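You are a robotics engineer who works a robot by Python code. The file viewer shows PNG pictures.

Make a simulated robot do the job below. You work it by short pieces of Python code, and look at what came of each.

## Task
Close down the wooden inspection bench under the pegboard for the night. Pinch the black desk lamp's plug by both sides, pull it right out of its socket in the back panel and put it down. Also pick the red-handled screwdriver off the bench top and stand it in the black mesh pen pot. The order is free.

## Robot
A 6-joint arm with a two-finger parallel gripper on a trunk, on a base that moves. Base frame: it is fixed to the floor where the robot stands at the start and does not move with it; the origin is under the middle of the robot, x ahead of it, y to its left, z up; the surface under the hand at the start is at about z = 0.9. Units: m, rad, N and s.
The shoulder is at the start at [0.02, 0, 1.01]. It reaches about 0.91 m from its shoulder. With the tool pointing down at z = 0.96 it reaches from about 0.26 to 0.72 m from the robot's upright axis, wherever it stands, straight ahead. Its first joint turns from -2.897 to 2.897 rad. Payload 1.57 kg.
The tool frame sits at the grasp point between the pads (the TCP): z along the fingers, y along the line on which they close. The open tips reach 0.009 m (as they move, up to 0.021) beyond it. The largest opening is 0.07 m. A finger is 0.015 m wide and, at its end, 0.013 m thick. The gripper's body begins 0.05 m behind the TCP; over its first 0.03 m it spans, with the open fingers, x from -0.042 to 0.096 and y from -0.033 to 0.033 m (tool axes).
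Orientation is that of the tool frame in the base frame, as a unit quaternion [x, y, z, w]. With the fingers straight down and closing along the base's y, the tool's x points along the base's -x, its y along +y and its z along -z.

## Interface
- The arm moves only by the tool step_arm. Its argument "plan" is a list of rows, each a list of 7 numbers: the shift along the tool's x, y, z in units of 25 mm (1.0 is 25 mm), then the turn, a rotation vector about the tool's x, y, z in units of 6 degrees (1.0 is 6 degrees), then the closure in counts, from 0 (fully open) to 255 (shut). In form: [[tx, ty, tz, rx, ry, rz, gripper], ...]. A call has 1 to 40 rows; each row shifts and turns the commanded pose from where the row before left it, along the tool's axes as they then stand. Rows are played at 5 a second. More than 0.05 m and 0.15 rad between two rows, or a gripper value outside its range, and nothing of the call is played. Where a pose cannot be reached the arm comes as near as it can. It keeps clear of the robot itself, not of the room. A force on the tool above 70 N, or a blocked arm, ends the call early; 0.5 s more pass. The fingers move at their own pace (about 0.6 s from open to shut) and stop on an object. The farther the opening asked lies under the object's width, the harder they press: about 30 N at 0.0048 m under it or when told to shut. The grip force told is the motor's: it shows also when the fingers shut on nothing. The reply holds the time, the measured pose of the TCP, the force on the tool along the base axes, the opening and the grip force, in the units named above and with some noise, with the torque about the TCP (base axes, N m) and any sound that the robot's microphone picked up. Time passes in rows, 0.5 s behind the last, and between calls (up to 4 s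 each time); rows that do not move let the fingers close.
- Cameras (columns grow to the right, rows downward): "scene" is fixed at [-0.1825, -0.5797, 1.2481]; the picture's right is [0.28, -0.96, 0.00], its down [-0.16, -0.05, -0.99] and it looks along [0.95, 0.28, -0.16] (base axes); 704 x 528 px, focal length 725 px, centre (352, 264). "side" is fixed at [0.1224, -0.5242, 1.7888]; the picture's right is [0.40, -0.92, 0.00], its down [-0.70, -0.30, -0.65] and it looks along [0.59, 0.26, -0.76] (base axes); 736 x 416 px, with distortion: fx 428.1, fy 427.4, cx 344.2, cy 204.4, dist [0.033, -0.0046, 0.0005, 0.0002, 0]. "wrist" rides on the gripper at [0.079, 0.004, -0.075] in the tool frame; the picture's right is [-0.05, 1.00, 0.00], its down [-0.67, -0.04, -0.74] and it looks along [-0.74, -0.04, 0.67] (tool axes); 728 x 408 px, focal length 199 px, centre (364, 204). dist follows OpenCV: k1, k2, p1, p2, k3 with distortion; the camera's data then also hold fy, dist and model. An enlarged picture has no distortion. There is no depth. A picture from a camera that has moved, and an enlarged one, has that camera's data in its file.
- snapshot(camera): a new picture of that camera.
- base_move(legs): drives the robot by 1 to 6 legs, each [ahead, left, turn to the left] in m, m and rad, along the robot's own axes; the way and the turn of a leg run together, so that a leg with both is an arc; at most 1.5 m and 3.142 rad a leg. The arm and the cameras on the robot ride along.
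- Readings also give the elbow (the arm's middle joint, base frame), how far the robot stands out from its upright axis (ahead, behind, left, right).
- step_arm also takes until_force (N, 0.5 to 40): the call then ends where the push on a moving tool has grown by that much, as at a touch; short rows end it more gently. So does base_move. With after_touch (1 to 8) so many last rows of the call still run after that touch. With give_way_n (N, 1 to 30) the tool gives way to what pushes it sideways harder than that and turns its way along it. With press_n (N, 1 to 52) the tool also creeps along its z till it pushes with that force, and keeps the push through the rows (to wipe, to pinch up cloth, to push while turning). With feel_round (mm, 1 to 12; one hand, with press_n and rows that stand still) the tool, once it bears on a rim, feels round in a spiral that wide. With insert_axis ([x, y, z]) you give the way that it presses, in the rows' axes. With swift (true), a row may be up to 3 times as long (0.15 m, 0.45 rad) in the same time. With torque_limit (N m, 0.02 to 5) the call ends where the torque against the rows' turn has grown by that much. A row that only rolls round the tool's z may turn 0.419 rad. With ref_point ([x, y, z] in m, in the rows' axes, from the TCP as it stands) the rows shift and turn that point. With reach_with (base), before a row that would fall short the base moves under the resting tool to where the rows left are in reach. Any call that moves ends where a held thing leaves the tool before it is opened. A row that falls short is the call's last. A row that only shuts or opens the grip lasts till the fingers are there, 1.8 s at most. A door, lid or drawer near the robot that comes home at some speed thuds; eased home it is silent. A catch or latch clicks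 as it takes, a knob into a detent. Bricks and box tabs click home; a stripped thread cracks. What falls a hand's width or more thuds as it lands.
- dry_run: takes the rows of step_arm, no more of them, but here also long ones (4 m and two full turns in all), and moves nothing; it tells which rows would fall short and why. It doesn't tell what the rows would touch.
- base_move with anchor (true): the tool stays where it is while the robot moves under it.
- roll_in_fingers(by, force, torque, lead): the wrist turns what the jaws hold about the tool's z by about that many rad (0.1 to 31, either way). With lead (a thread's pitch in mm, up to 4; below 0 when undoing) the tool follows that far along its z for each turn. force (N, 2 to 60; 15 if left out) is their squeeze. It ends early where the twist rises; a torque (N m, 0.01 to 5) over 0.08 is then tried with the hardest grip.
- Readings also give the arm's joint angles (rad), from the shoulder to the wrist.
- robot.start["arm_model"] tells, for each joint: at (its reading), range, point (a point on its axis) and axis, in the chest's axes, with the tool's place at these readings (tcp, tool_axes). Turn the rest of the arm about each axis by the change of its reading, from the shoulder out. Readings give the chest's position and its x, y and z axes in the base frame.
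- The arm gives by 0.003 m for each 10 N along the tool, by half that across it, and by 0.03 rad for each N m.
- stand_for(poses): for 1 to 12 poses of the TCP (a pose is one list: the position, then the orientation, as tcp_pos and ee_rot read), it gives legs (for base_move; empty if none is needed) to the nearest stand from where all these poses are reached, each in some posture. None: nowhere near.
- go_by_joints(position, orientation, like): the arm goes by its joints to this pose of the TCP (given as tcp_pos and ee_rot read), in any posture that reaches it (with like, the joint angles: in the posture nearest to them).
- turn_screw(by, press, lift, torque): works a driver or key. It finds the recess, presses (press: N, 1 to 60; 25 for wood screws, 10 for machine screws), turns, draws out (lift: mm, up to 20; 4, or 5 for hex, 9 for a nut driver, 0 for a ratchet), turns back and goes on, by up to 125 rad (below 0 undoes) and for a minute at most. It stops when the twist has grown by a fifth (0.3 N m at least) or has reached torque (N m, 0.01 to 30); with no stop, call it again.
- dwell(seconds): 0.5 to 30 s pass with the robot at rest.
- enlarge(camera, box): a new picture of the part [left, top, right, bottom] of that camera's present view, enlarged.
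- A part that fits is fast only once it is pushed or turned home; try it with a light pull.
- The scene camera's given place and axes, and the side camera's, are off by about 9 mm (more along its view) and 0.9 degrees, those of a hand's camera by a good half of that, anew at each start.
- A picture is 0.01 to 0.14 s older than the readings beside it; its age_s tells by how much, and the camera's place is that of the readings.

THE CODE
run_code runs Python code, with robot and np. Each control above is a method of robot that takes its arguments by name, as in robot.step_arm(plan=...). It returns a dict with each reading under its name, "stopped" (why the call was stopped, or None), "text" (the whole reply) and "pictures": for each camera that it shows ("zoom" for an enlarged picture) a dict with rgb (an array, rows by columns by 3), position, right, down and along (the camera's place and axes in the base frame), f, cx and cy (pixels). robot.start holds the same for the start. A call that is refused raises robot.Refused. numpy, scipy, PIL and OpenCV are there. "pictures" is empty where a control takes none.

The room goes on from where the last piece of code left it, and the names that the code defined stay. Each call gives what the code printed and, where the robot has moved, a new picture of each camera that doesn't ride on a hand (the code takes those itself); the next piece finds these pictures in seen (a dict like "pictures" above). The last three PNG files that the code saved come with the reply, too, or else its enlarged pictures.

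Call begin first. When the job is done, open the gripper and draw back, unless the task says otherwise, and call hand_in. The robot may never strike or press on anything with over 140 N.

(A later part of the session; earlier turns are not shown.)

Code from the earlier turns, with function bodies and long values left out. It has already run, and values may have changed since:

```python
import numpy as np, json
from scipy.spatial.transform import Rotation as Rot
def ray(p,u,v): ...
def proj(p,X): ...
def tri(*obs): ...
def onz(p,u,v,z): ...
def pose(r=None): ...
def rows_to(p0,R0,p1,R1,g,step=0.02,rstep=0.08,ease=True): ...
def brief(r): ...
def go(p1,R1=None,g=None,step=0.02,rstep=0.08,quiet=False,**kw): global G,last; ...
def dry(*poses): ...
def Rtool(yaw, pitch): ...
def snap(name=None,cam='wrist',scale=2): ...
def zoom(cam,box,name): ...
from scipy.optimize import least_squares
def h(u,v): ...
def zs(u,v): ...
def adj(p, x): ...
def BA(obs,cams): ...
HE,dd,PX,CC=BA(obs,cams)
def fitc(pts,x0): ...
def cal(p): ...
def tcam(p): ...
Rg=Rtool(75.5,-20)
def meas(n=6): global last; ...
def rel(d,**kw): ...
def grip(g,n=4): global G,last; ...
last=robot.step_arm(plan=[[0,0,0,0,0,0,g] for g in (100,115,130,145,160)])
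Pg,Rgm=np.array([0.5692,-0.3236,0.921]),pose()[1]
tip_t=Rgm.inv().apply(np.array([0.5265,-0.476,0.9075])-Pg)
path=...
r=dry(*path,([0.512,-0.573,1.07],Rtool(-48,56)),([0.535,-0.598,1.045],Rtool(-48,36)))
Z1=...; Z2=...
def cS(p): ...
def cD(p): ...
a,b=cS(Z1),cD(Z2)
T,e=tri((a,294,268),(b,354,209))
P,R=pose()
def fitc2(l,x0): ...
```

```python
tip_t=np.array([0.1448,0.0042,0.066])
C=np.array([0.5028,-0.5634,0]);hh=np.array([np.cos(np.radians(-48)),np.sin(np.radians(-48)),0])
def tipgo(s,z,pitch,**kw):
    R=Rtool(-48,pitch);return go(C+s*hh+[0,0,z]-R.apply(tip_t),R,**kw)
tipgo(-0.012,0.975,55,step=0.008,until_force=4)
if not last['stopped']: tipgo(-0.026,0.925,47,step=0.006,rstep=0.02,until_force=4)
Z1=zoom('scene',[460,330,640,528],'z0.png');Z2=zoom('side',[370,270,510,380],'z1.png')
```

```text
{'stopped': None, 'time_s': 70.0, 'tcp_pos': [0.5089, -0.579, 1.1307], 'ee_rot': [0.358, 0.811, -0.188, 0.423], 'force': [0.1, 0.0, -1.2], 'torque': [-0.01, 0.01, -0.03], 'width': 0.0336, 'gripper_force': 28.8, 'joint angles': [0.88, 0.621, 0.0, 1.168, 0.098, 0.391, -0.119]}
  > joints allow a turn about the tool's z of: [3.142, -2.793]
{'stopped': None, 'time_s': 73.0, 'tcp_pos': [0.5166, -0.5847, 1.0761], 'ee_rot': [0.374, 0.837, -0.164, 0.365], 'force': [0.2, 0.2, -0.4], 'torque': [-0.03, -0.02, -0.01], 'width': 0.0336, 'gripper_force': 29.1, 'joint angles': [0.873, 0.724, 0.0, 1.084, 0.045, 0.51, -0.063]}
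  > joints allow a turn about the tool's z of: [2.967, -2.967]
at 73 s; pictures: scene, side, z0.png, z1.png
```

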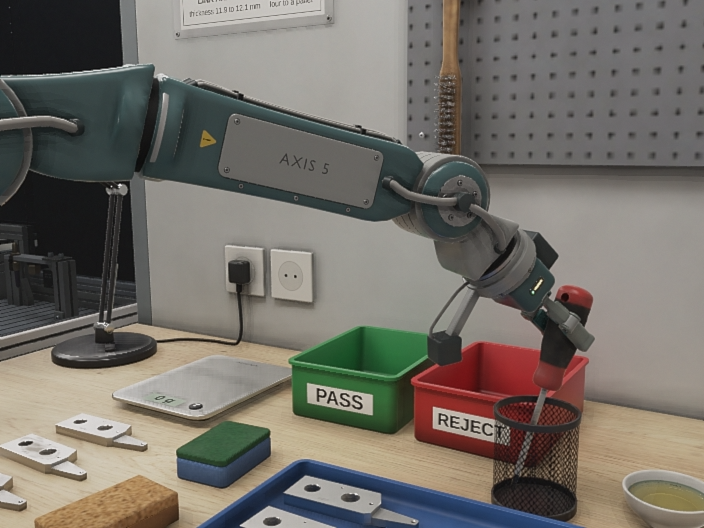

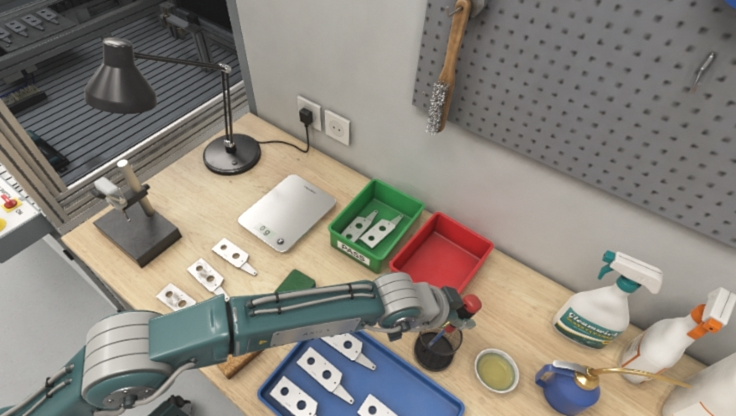

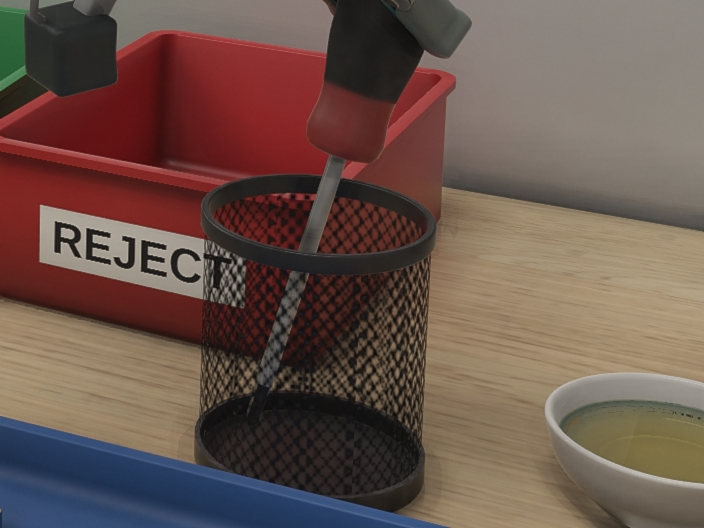

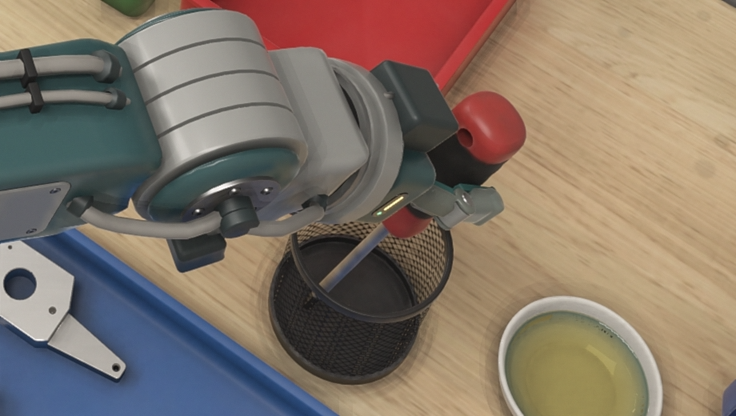

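```python
a,b=cS(Z1),cD(Z2)
print('tip',tri((a,251,420),(b,305,306)),'junc',tri((a,340,150),(b,392,226)))
tipgo(-0.030,0.917,41,step=0.003,rstep=0.015,until_force=3)
if not last['stopped']:
    rel([0,0,-0.02],step=0.001,until_force=1.8)
meas(4)
P,R=pose();print('tip',P+R.apply(tip_t))
snap('w1.png')
Z1=zoom('scene',[460,330,640,528],'z0.png');Z2=zoom('side',[390,285,500,380],'z1.png')
```

```text
tip (array([ 0.4884, -0.5432,  0.9271]), [0.0005, 0.0005]) junc (array([ 0.5018, -0.5695,  1.0258]), [0.0008, 0.0008])
{'stopped': None, 'time_s': 75.5, 'tcp_pos': [0.5234, -0.5932, 1.061], 'ee_rot': [0.381, 0.856, -0.14, 0.319], 'force': [0.6, -0.5, -0.3], 'torque': [0.01, 0.0, 0.0], 'width': 0.0336, 'gripper_force': 28.9, 'joint angles': [0.873, 0.826, 0.0, 0.902, 0.042, 0.7, -0.059]}
  > joints allow a turn about the tool's z of: [2.967, -2.967]
{'stopped': "stopped in row 12: the force on the tool changed by as much as was asked; the commanded pose now lies on the row's line, as far along as the tool got", 'time_s': 78.5, 'tcp_pos': [0.5239, -0.5931, 1.0541], 'ee_rot': [0.38, 0.857, -0.14, 0.319], 'force': [0.3, -0.5, -0.3], 'torque': [0.06, 0.0, -0.01], 'width': 0.0336, 'gripper_force': 28.8, 'joint angles': [0.873, 0.827, 0.0, 0.923, 0.042, 0.679, -0.061]}
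  > joints allow a turn about the tool's z of: [2.967, -2.967]
  > stopped in row 12: the force on the tool changed by as much as was asked; the commanded pose now lies on the row's line, as far along as the tool got
meas [ 0.5227 -0.5919  1.0531] sd [0. 0. 0.] F [ 0.18 -0.02  0.7 ] T [0.047 0.032 0.002] w 0.0336 28.2
tip [ 0.48100686 -0.53964826  0.90862093]
view 13
at 81 s; pictures: scene, side, w1.png, z0.png, z1.png
```

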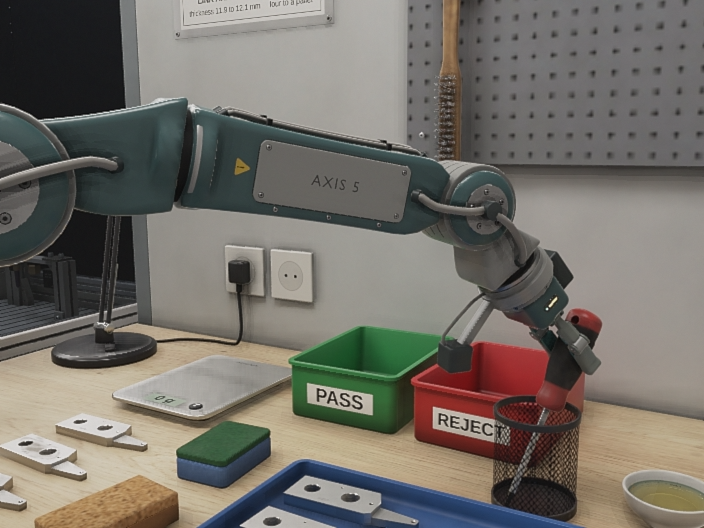

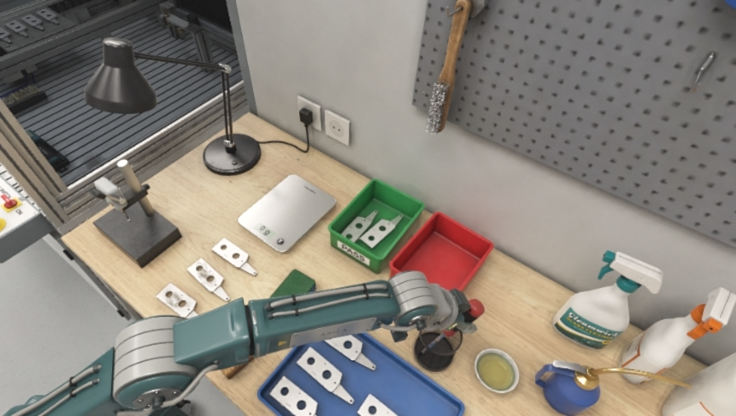

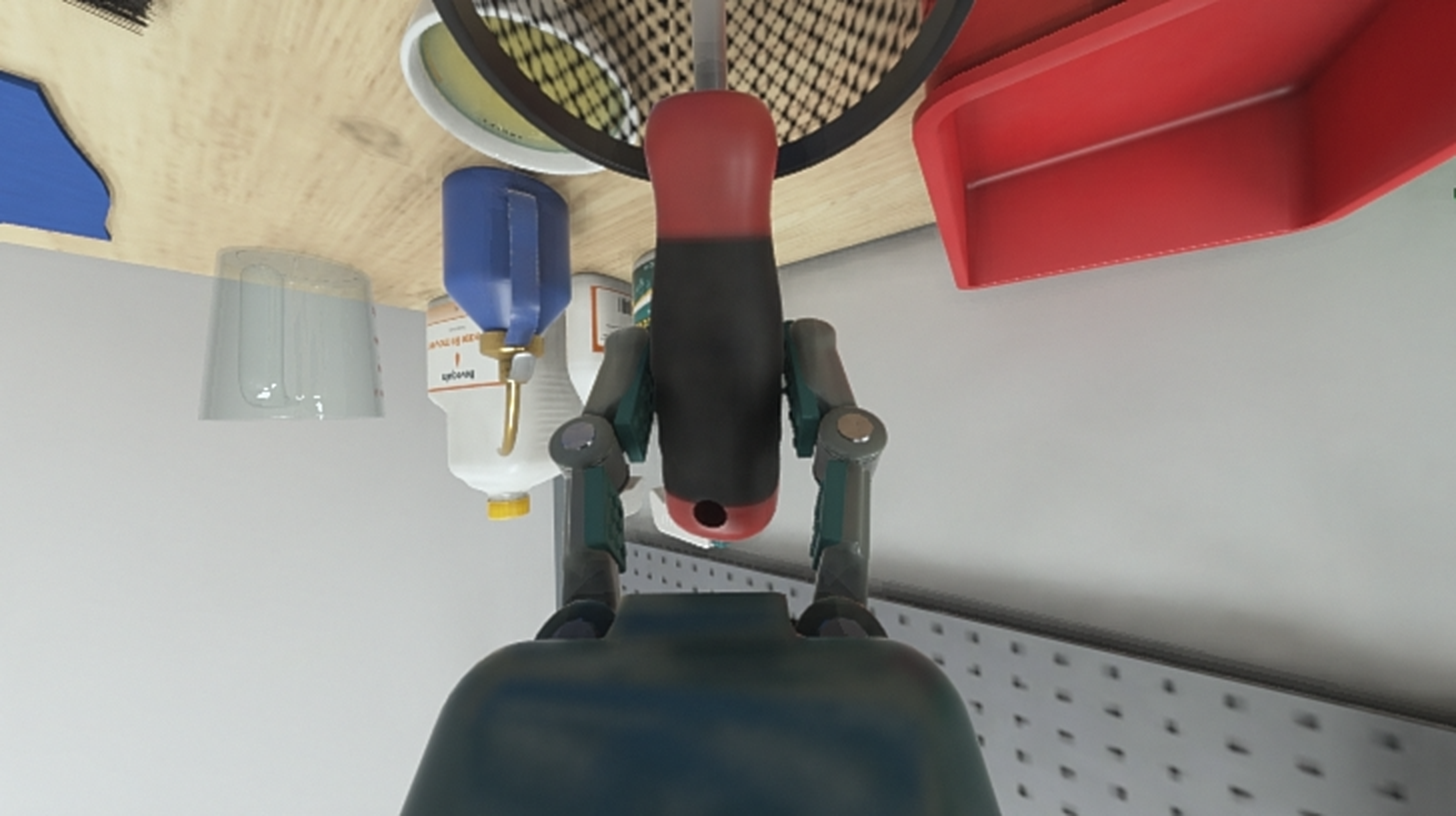

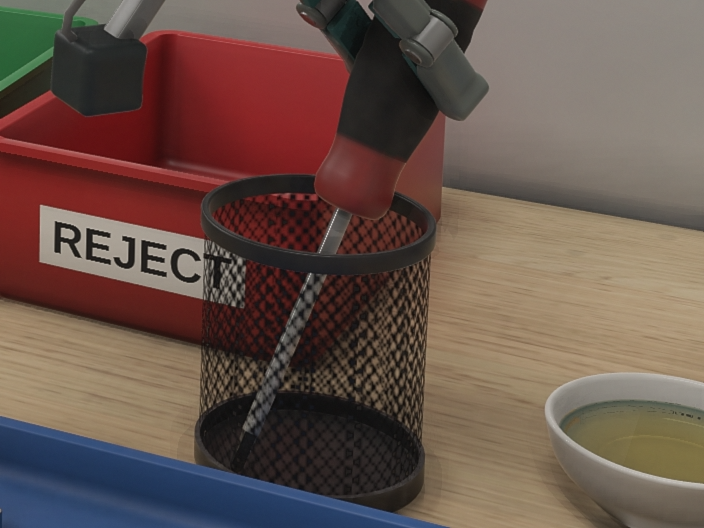

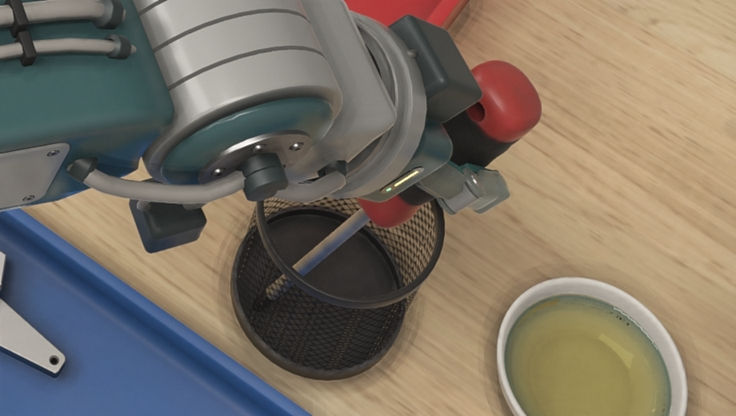

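```python
a,b=cS(Z1),cD(Z2)
T=tri((a,238,473),(b,254,310));J=tri((a,346,204),(b,374,208));print(T,J,(T[0]-C)@hh,(J[0]-C)@hh, np.cross(hh,T[0]-C)[2],np.cross(hh,J[0]-C)[2])
P,R=pose();tipw=P+R.apply(tip_t)
R2=R*Rot.from_euler('y',0,degrees=True)
Rn=Rtool(-48,37.0)
go(tipw-Rn.apply(tip_t)+[0,0,0.0003]-0.0008*hh,Rn,step=0.0015,rstep=0.01,until_force=2.5)
meas(3)
Z1=zoom('scene',[480,360,620,465],'z0.png');Z2=zoom('side',[405,295,485,365],'z1.png')
snap('w1.png');
```

```text
(array([ 0.4829, -0.539 ,  0.909 ]), [0.0011, 0.0011]) (array([ 0.5075, -0.5723,  1.0041]), [0.0009, 0.0009]) -0.0314484328081897 0.009758902796635407 0.0015382047681559569 -0.0024624817168501525
{'stopped': None, 'time_s': 83.0, 'tcp_pos': [0.5306, -0.5999, 1.0496], 'ee_rot': [0.387, 0.865, -0.128, 0.292], 'force': [0.2, -0.2, -0.8], 'torque': [-0.01, 0.02, 0.01], 'width': 0.0336, 'gripper_force': 28.6, 'joint angles': [0.869, 0.911, 0.0, 0.757, 0.03, 0.822, -0.042]}
  > joints allow a turn about the tool's z of: [2.967, -2.967]
meas [ 0.5305 -0.5998  1.0498] sd [0. 0. 0.] F [-0.17 -0.53 -0.83] T [-0.013 -0.027  0.   ] w 0.0336 28.9
view 14
at 85 s; pictures: scene, side, z0.png, z1.png, w1.png
```

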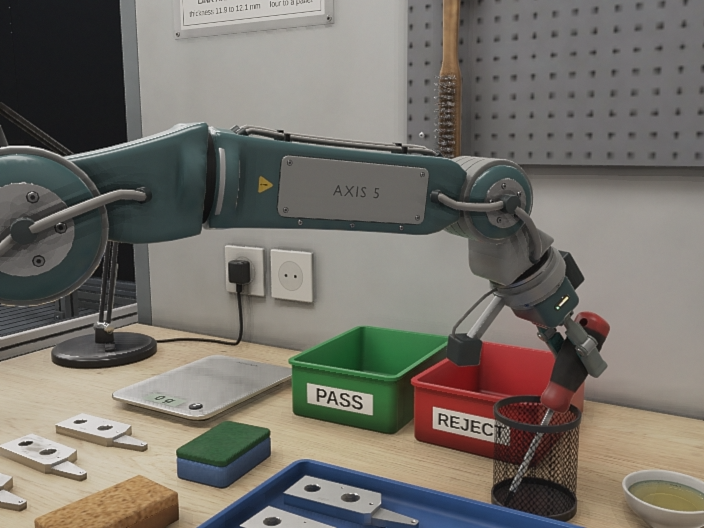

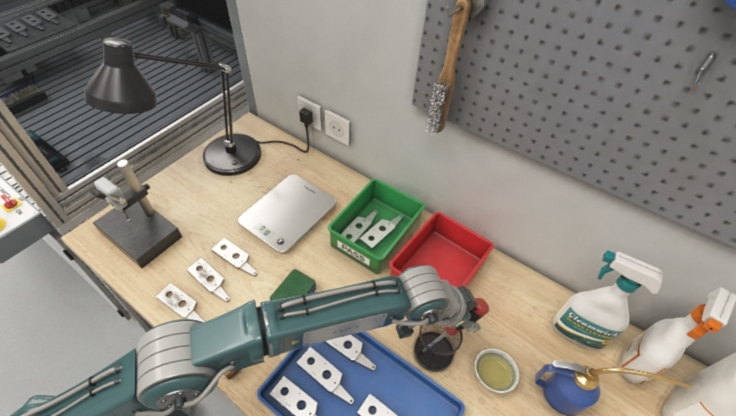

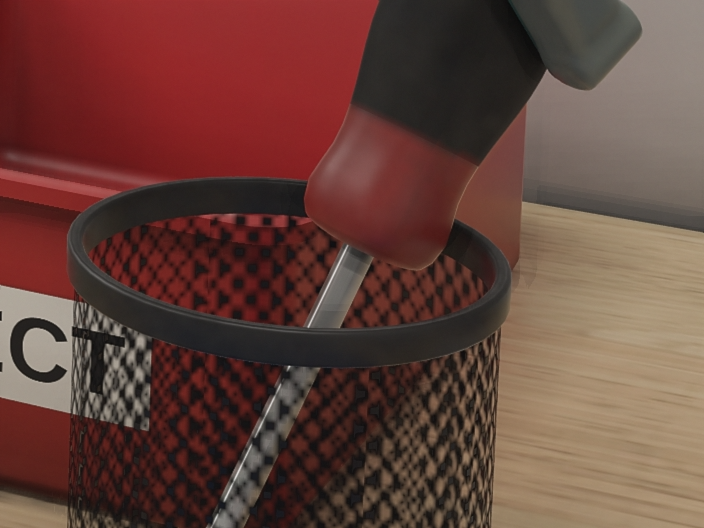

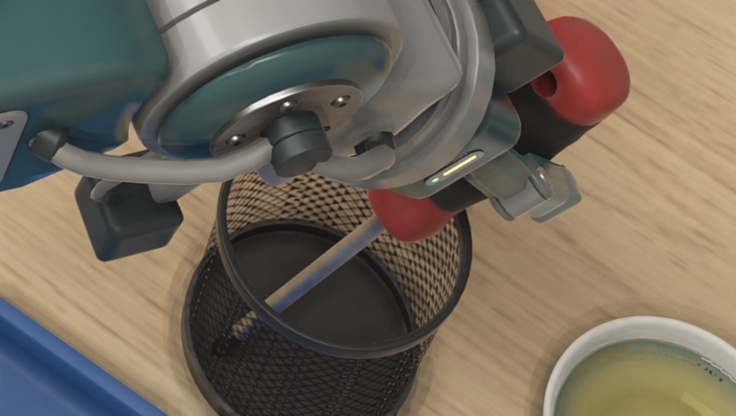

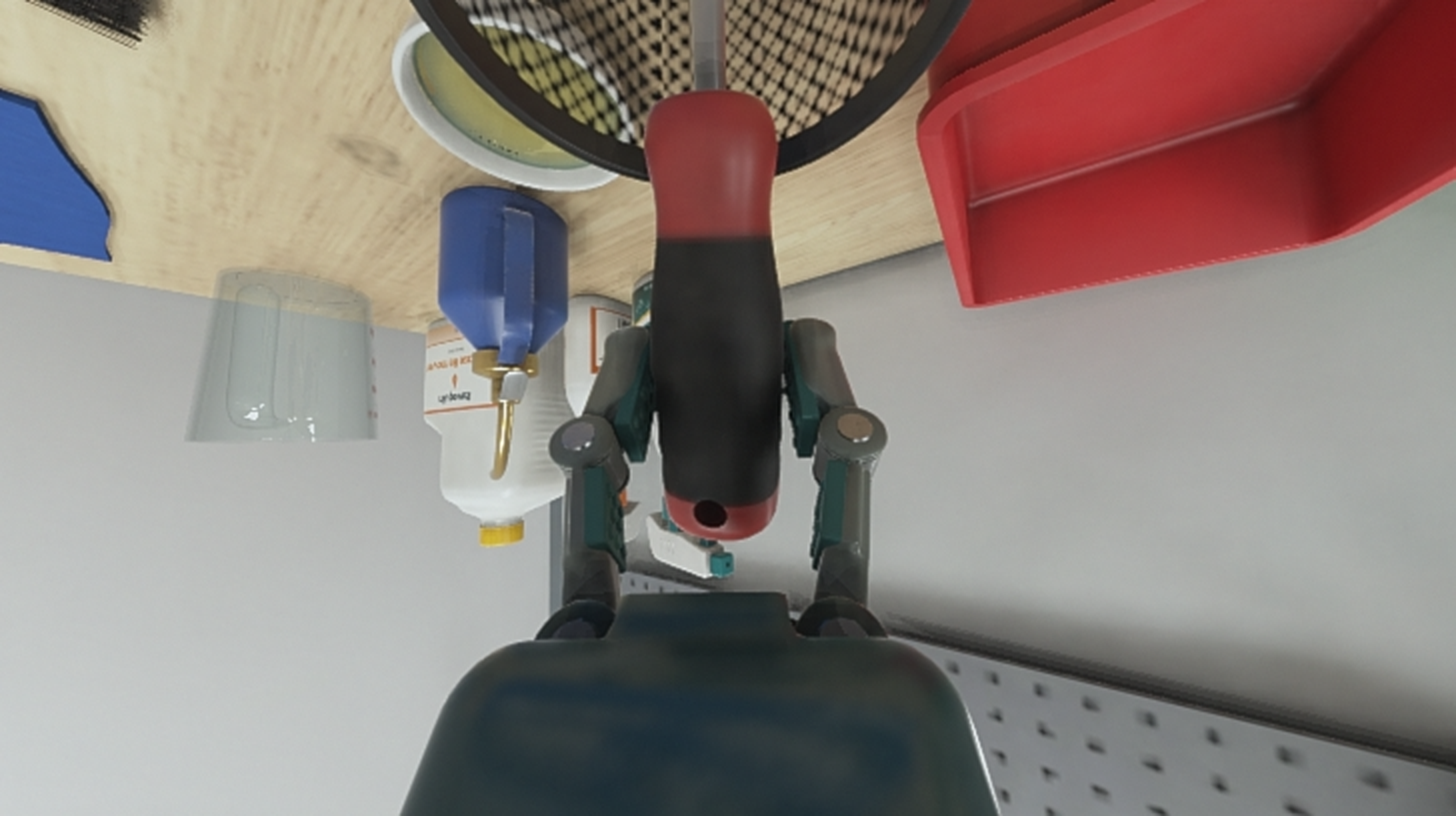

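```python
a,b=cS(Z1),cD(Z2)
J=tri((a,362,243),(b,390,213));print(J,(J[0]-C)@hh, np.cross(hh,J[0]-C)[2])
P,R=pose();tipw=P+R.apply(tip_t)
Rn=Rtool(-48,35.2)
go(tipw-Rn.apply(tip_t)+[0,0,-0.0005],Rn,step=0.001,rstep=0.008,until_force=2.5)
meas(3)
Z1=zoom('scene',[480,360,620,465],'z0.png')
last=robot.step_arm(plan=[[0,0,0,0,0,0,g] for g in (150,140,136,133,130,127,124,120,115,110,100,90,85,85,85)]);G=85;brief(last)
Z1=zoom('scene',[460,310,660,528],'z1.png')
snap('w1.png');
```

```text
(array([ 0.5145, -0.576 ,  1.0001]), [0.0011, 0.0011]) 0.017192452895413723 0.0002637488179638853
{'stopped': None, 'time_s': 86.5, 'tcp_pos': [0.534, -0.6021, 1.0469], 'ee_rot': [0.388, 0.87, -0.124, 0.277], 'force': [-0.8, 0.5, 1.7], 'torque': [0.01, 0.03, 0.0], 'width': 0.0336, 'gripper_force': 28.9, 'joint angles': [0.867, 0.965, 0.0, 0.654, 0.019, 0.902, -0.037]}
  > joints allow a turn about the tool's z of: [2.967, -2.967]
meas [ 0.5346 -0.6025  1.0465] sd [0.0001 0.0004 0.0001] F [-0.3   0.07  0.47] T [ 0.05   0.033 -0.023] w 0.0336 29.0
{'stopped': None, 'time_s': 92.3, 'tcp_pos': [0.5343, -0.6023, 1.0461], 'ee_rot': [0.388, 0.871, -0.123, 0.274], 'force': [0.1, 0.7, -0.5], 'torque': [-0.03, 0.0, -0.01], 'width': 0.0463, 'gripper_force': 0.2, 'joint angles': [0.867, 0.97, 0.0, 0.648, 0.017, 0.911, -0.035]}
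  > mean force: [0.14, 0.09, -0.1]
  > joints allow a turn about the tool's z of: [2.967, -2.967]
view 15
at 92 s; pictures: scene, side, z0.png, z1.png, w1.png
```

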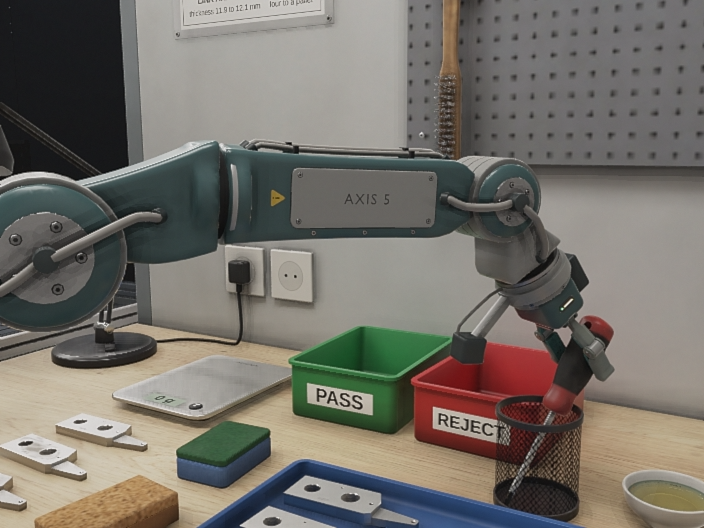

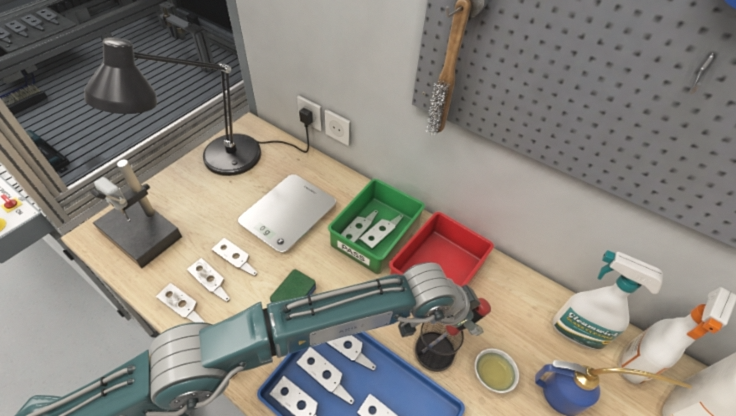

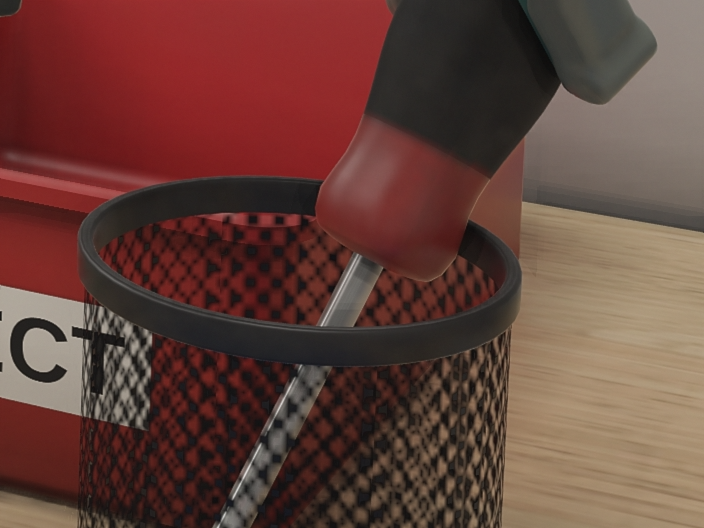

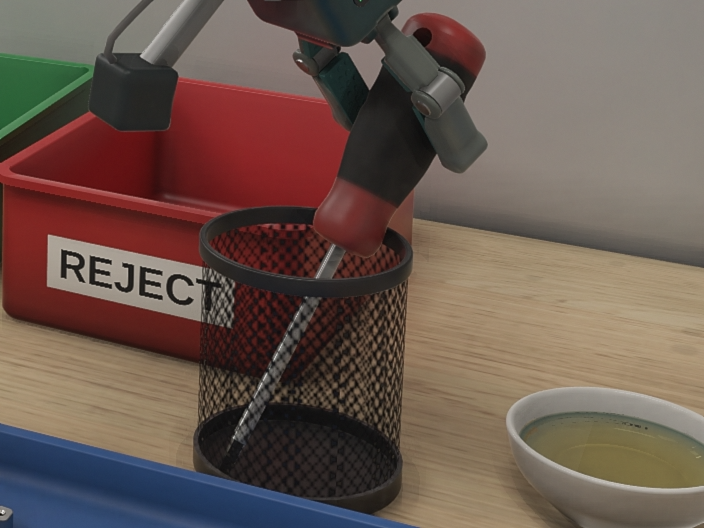

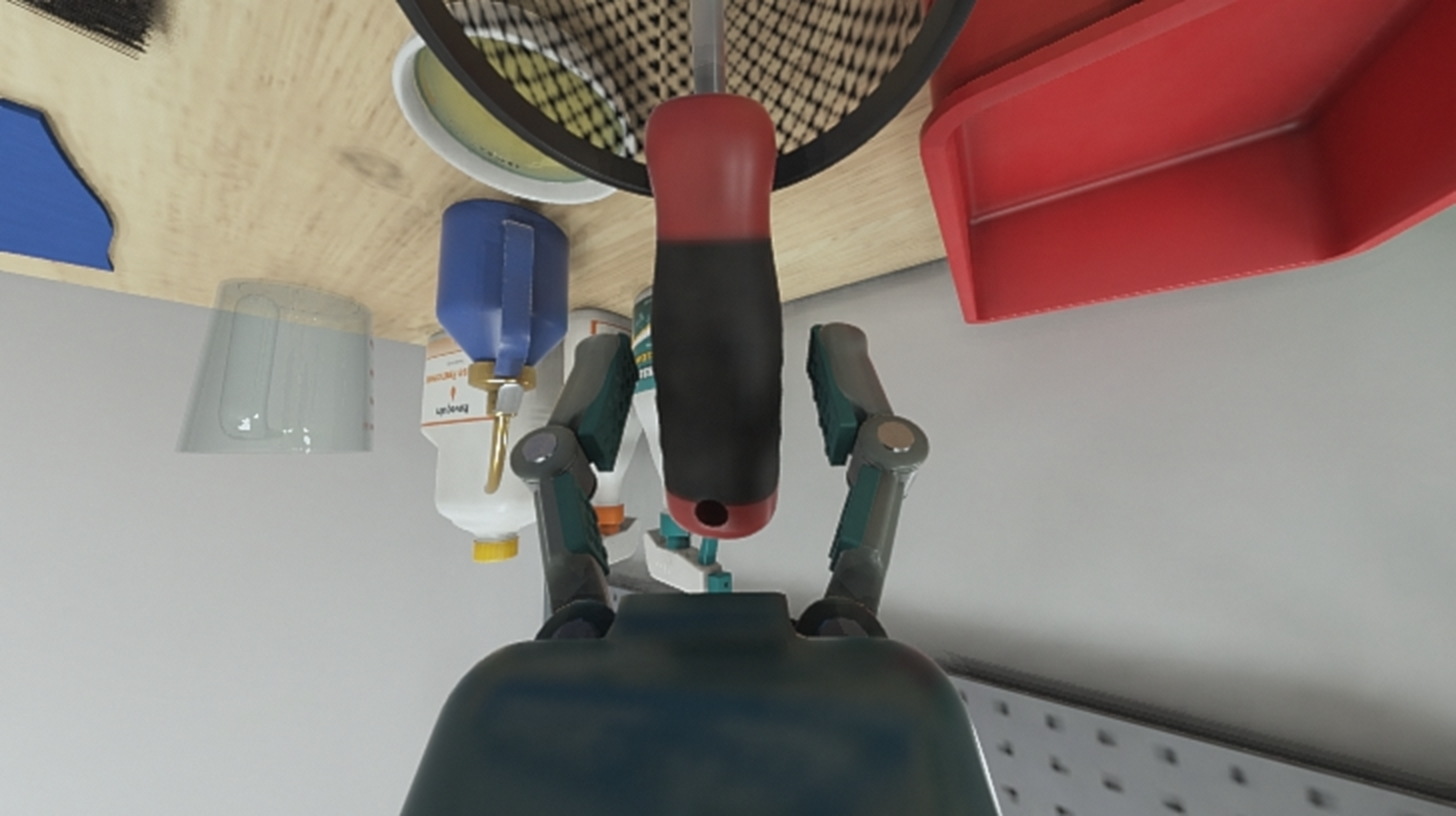

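```python
grip(0,4)
P,R=pose()
go(P-R.apply([0,0,0.07]),R,step=0.008)
go([0.43,-0.47,1.17],Rtool(-48,25))
Z1=zoom('scene',[440,290,680,528],'z1.png')
snap('w1.png');
```

```text
{'stopped': None, 'time_s': 93.7, 'tcp_pos': [0.5346, -0.6016, 1.0459], 'ee_rot': [0.388, 0.871, -0.123, 0.274], 'force': [-0.2, -0.4, -0.4], 'torque': [-0.04, 0.0, 0.02], 'width': 0.0698, 'gripper_force': 0.0, 'joint angles': [0.866, 0.976, 0.0, 0.635, 0.016, 0.918, -0.033]}
  > mean force: [0.1, -0.09, 0.12]
  > joints allow a turn about the tool's z of: [2.967, -2.967]
{'stopped': None, 'time_s': 96.4, 'tcp_pos': [0.5065, -0.5721, 1.1049], 'ee_rot': [0.388, 0.871, -0.123, 0.274], 'force': [0.9, -0.8, -0.3], 'torque': [0.02, 0.03, -0.03], 'width': 0.0698, 'gripper_force': 0.0, 'joint angles': [0.869, 0.775, 0.0, 0.845, 0.017, 0.911, -0.037]}
  > joints allow a turn about the tool's z of: [2.967, -2.967]
{'stopped': None, 'time_s': 99.0, 'tcp_pos': [0.43, -0.4696, 1.1688], 'ee_rot': [0.394, 0.893, -0.089, 0.197], 'force': [0.1, -0.1, 0.2], 'torque': [-0.02, 0.01, -0.03], 'width': 0.0698, 'gripper_force': 0.1, 'joint angles': [0.855, 0.419, 0.0, 1.208, 0.005, 1.077, -0.024]}
  > joints allow a turn about the tool's z of: [2.967, -2.967]
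view 16
at 99 s; pictures: scene, side, z1.png, w1.png
```

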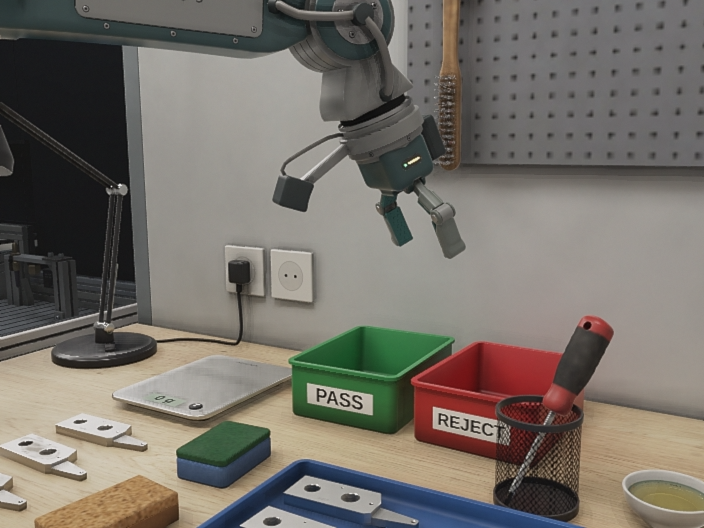

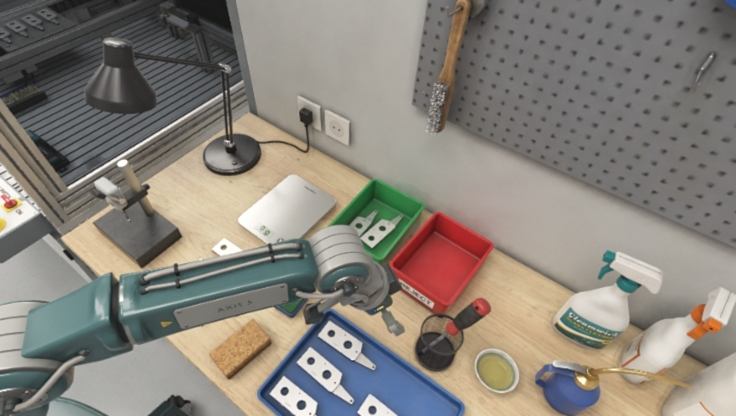

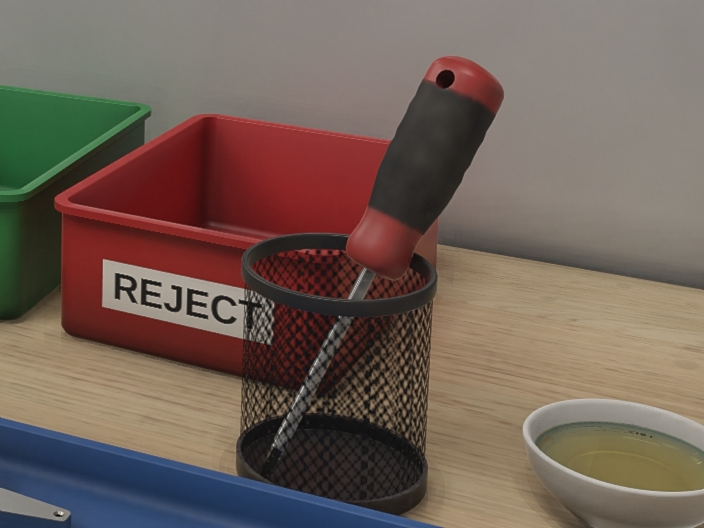

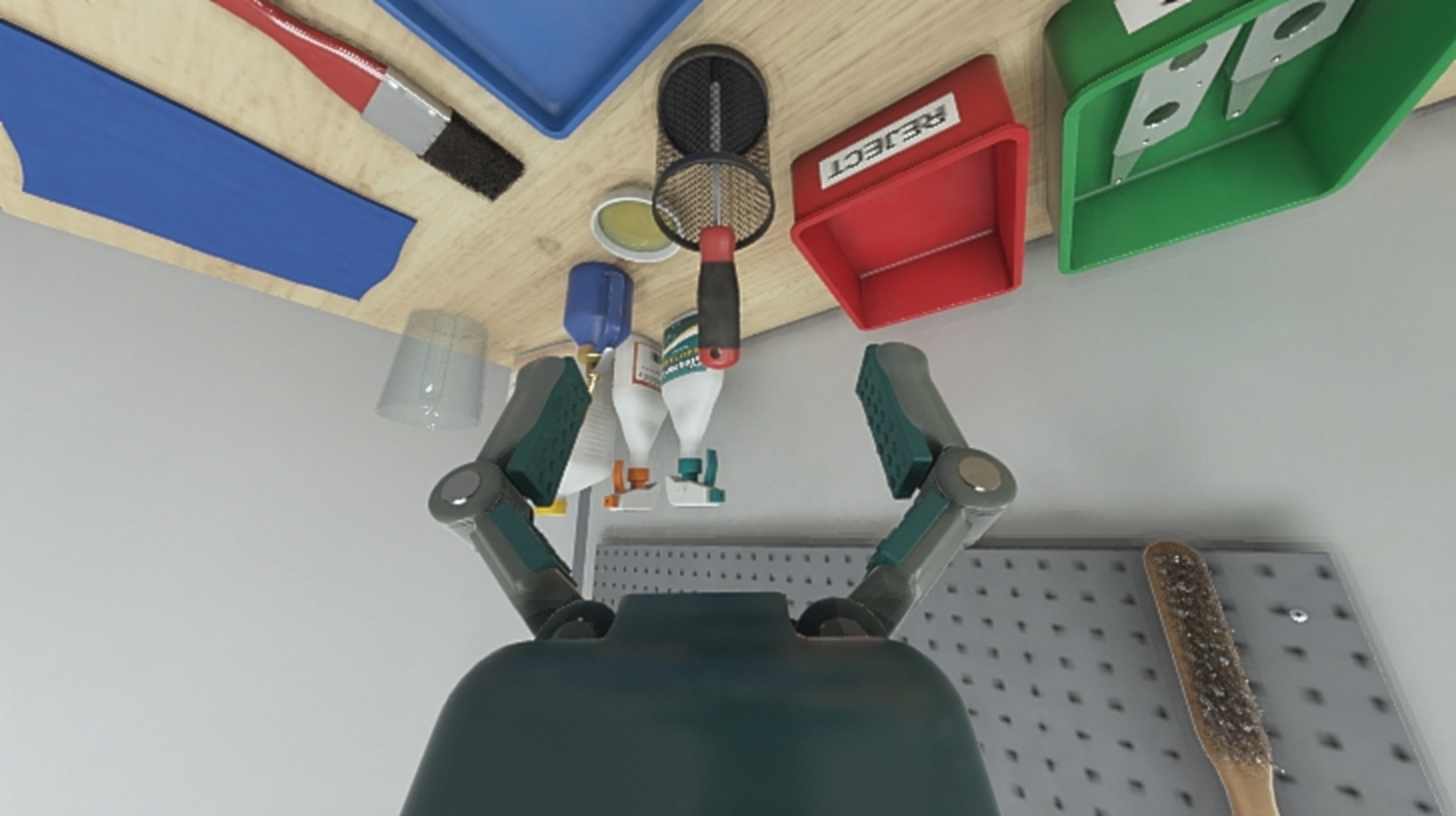

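```python
path=[([0.25,-0.45,1.15],Rtool(-20,0)),([0.02,-0.48,1.10],Rtool(10,0)),([0.02,-0.48,0.92],Rtool(15,0))]
r=dry(*path,([0.02,-0.48,0.72],Rtool(15,0)))
if 'every row' in r['text']:
    for P,R in path: go(P,R,quiet=True,step=0.025)
    brief(last)
    snap('w1.png')
```

```text
11 every row is in reach
{'stopped': None, 'time_s': 108.1, 'tcp_pos': [0.0219, -0.4826, 0.9208], 'ee_rot': [-0.128, 0.992, 0.0, 0.0], 'force': [-0.3, -0.3, 0.0], 'torque': [-0.01, 0.01, 0.02], 'width': 0.0698, 'gripper_force': 0.1, 'joint angles': [1.567, 0.436, 0.0, 1.855, 0.0, 0.846, -1.824]}
  > joints allow a turn about the tool's z of: [4.712, -1.047]
view 17
at 108 s; pictures: scene, side, w1.png
```

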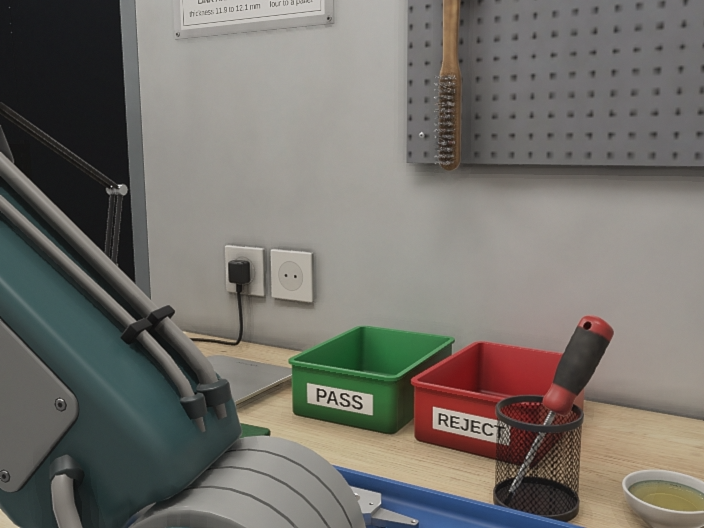

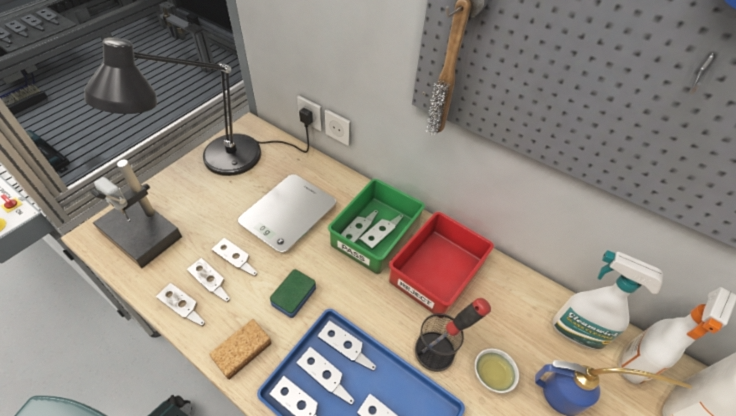

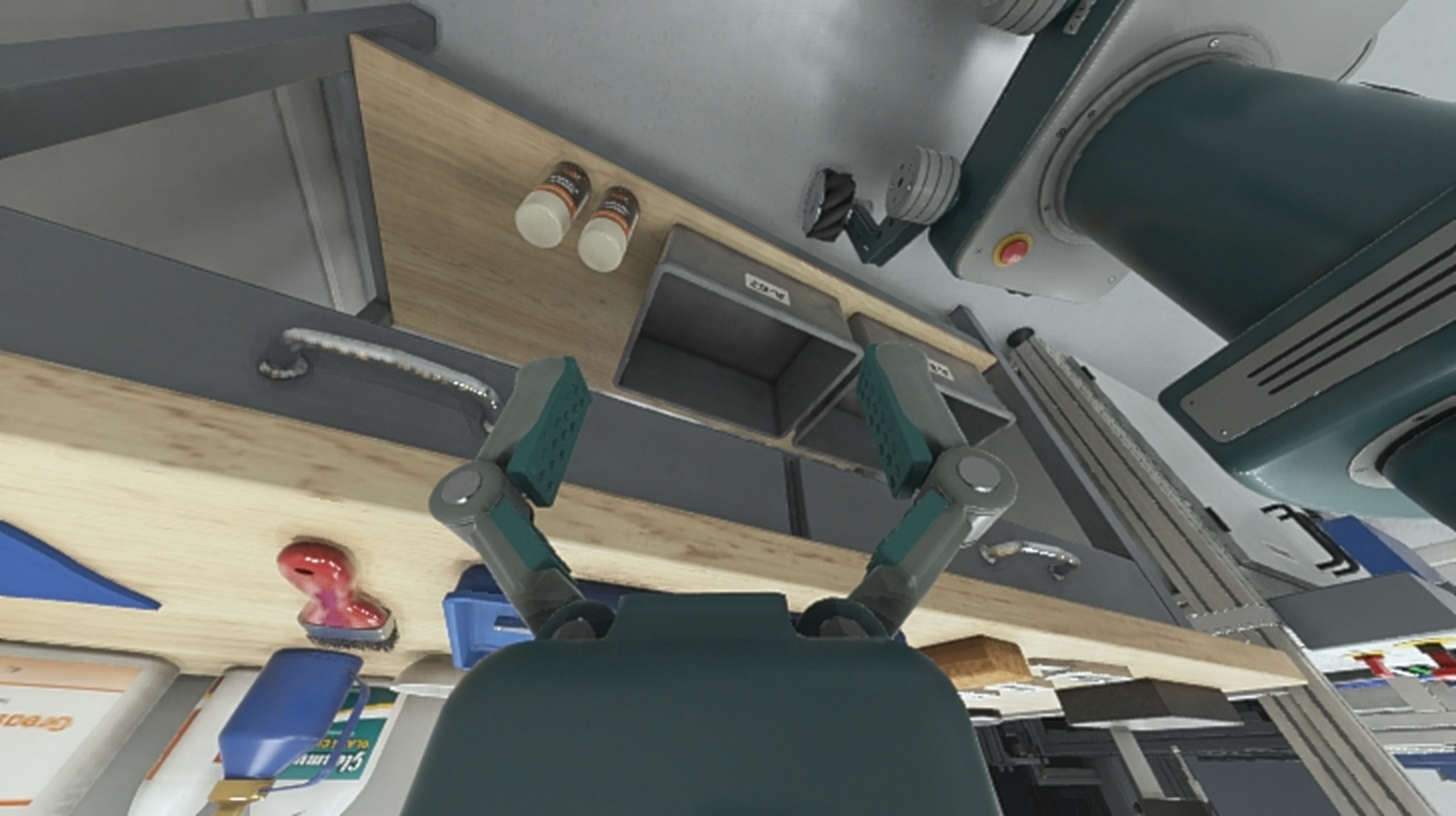

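```python
go([0.02,-0.50,0.70],Rtool(30,0))
snap('w1.png')
r=dry(([0.03,-0.60,0.68],Rtool(50,-10)))
if 'every row' in r['text']:
    go([0.03,-0.60,0.68],Rtool(50,-10))
    snap('w2.png')
print(last['stands out'])
```

```text
{'stopped': None, 'time_s': 111.4, 'tcp_pos': [0.0191, -0.5012, 0.7004], 'ee_rot': [-0.26, 0.966, 0.002, 0.0], 'force': [0.2, 0.2, 0.7], 'torque': [0.0, -0.03, 0.01], 'width': 0.0698, 'gripper_force': 0.0, 'joint angles': [1.574, 0.918, 0.0, 1.777, 0.002, 0.445, -2.103]}
  > joints allow a turn about the tool's z of: [5.061, -0.873]
view 18
2 every row is in reach
{'stopped': None, 'time_s': 113.6, 'tcp_pos': [0.0301, -0.5999, 0.6805], 'ee_rot': [-0.422, 0.902, -0.039, -0.081], 'force': [-0.4, -0.5, -0.7], 'torque': [0.03, -0.01, -0.02], 'width': 0.0698, 'gripper_force': 0.0, 'joint angles': [1.517, 1.087, 0.0, 1.452, -0.265, 0.478, -2.162]}
  > joints allow a turn about the tool's z of: [5.061, -0.873]
view 19
[0.365, 0.373, 0.321, 0.672]
at 114 s; pictures: scene, side, w1.png, w2.png
```

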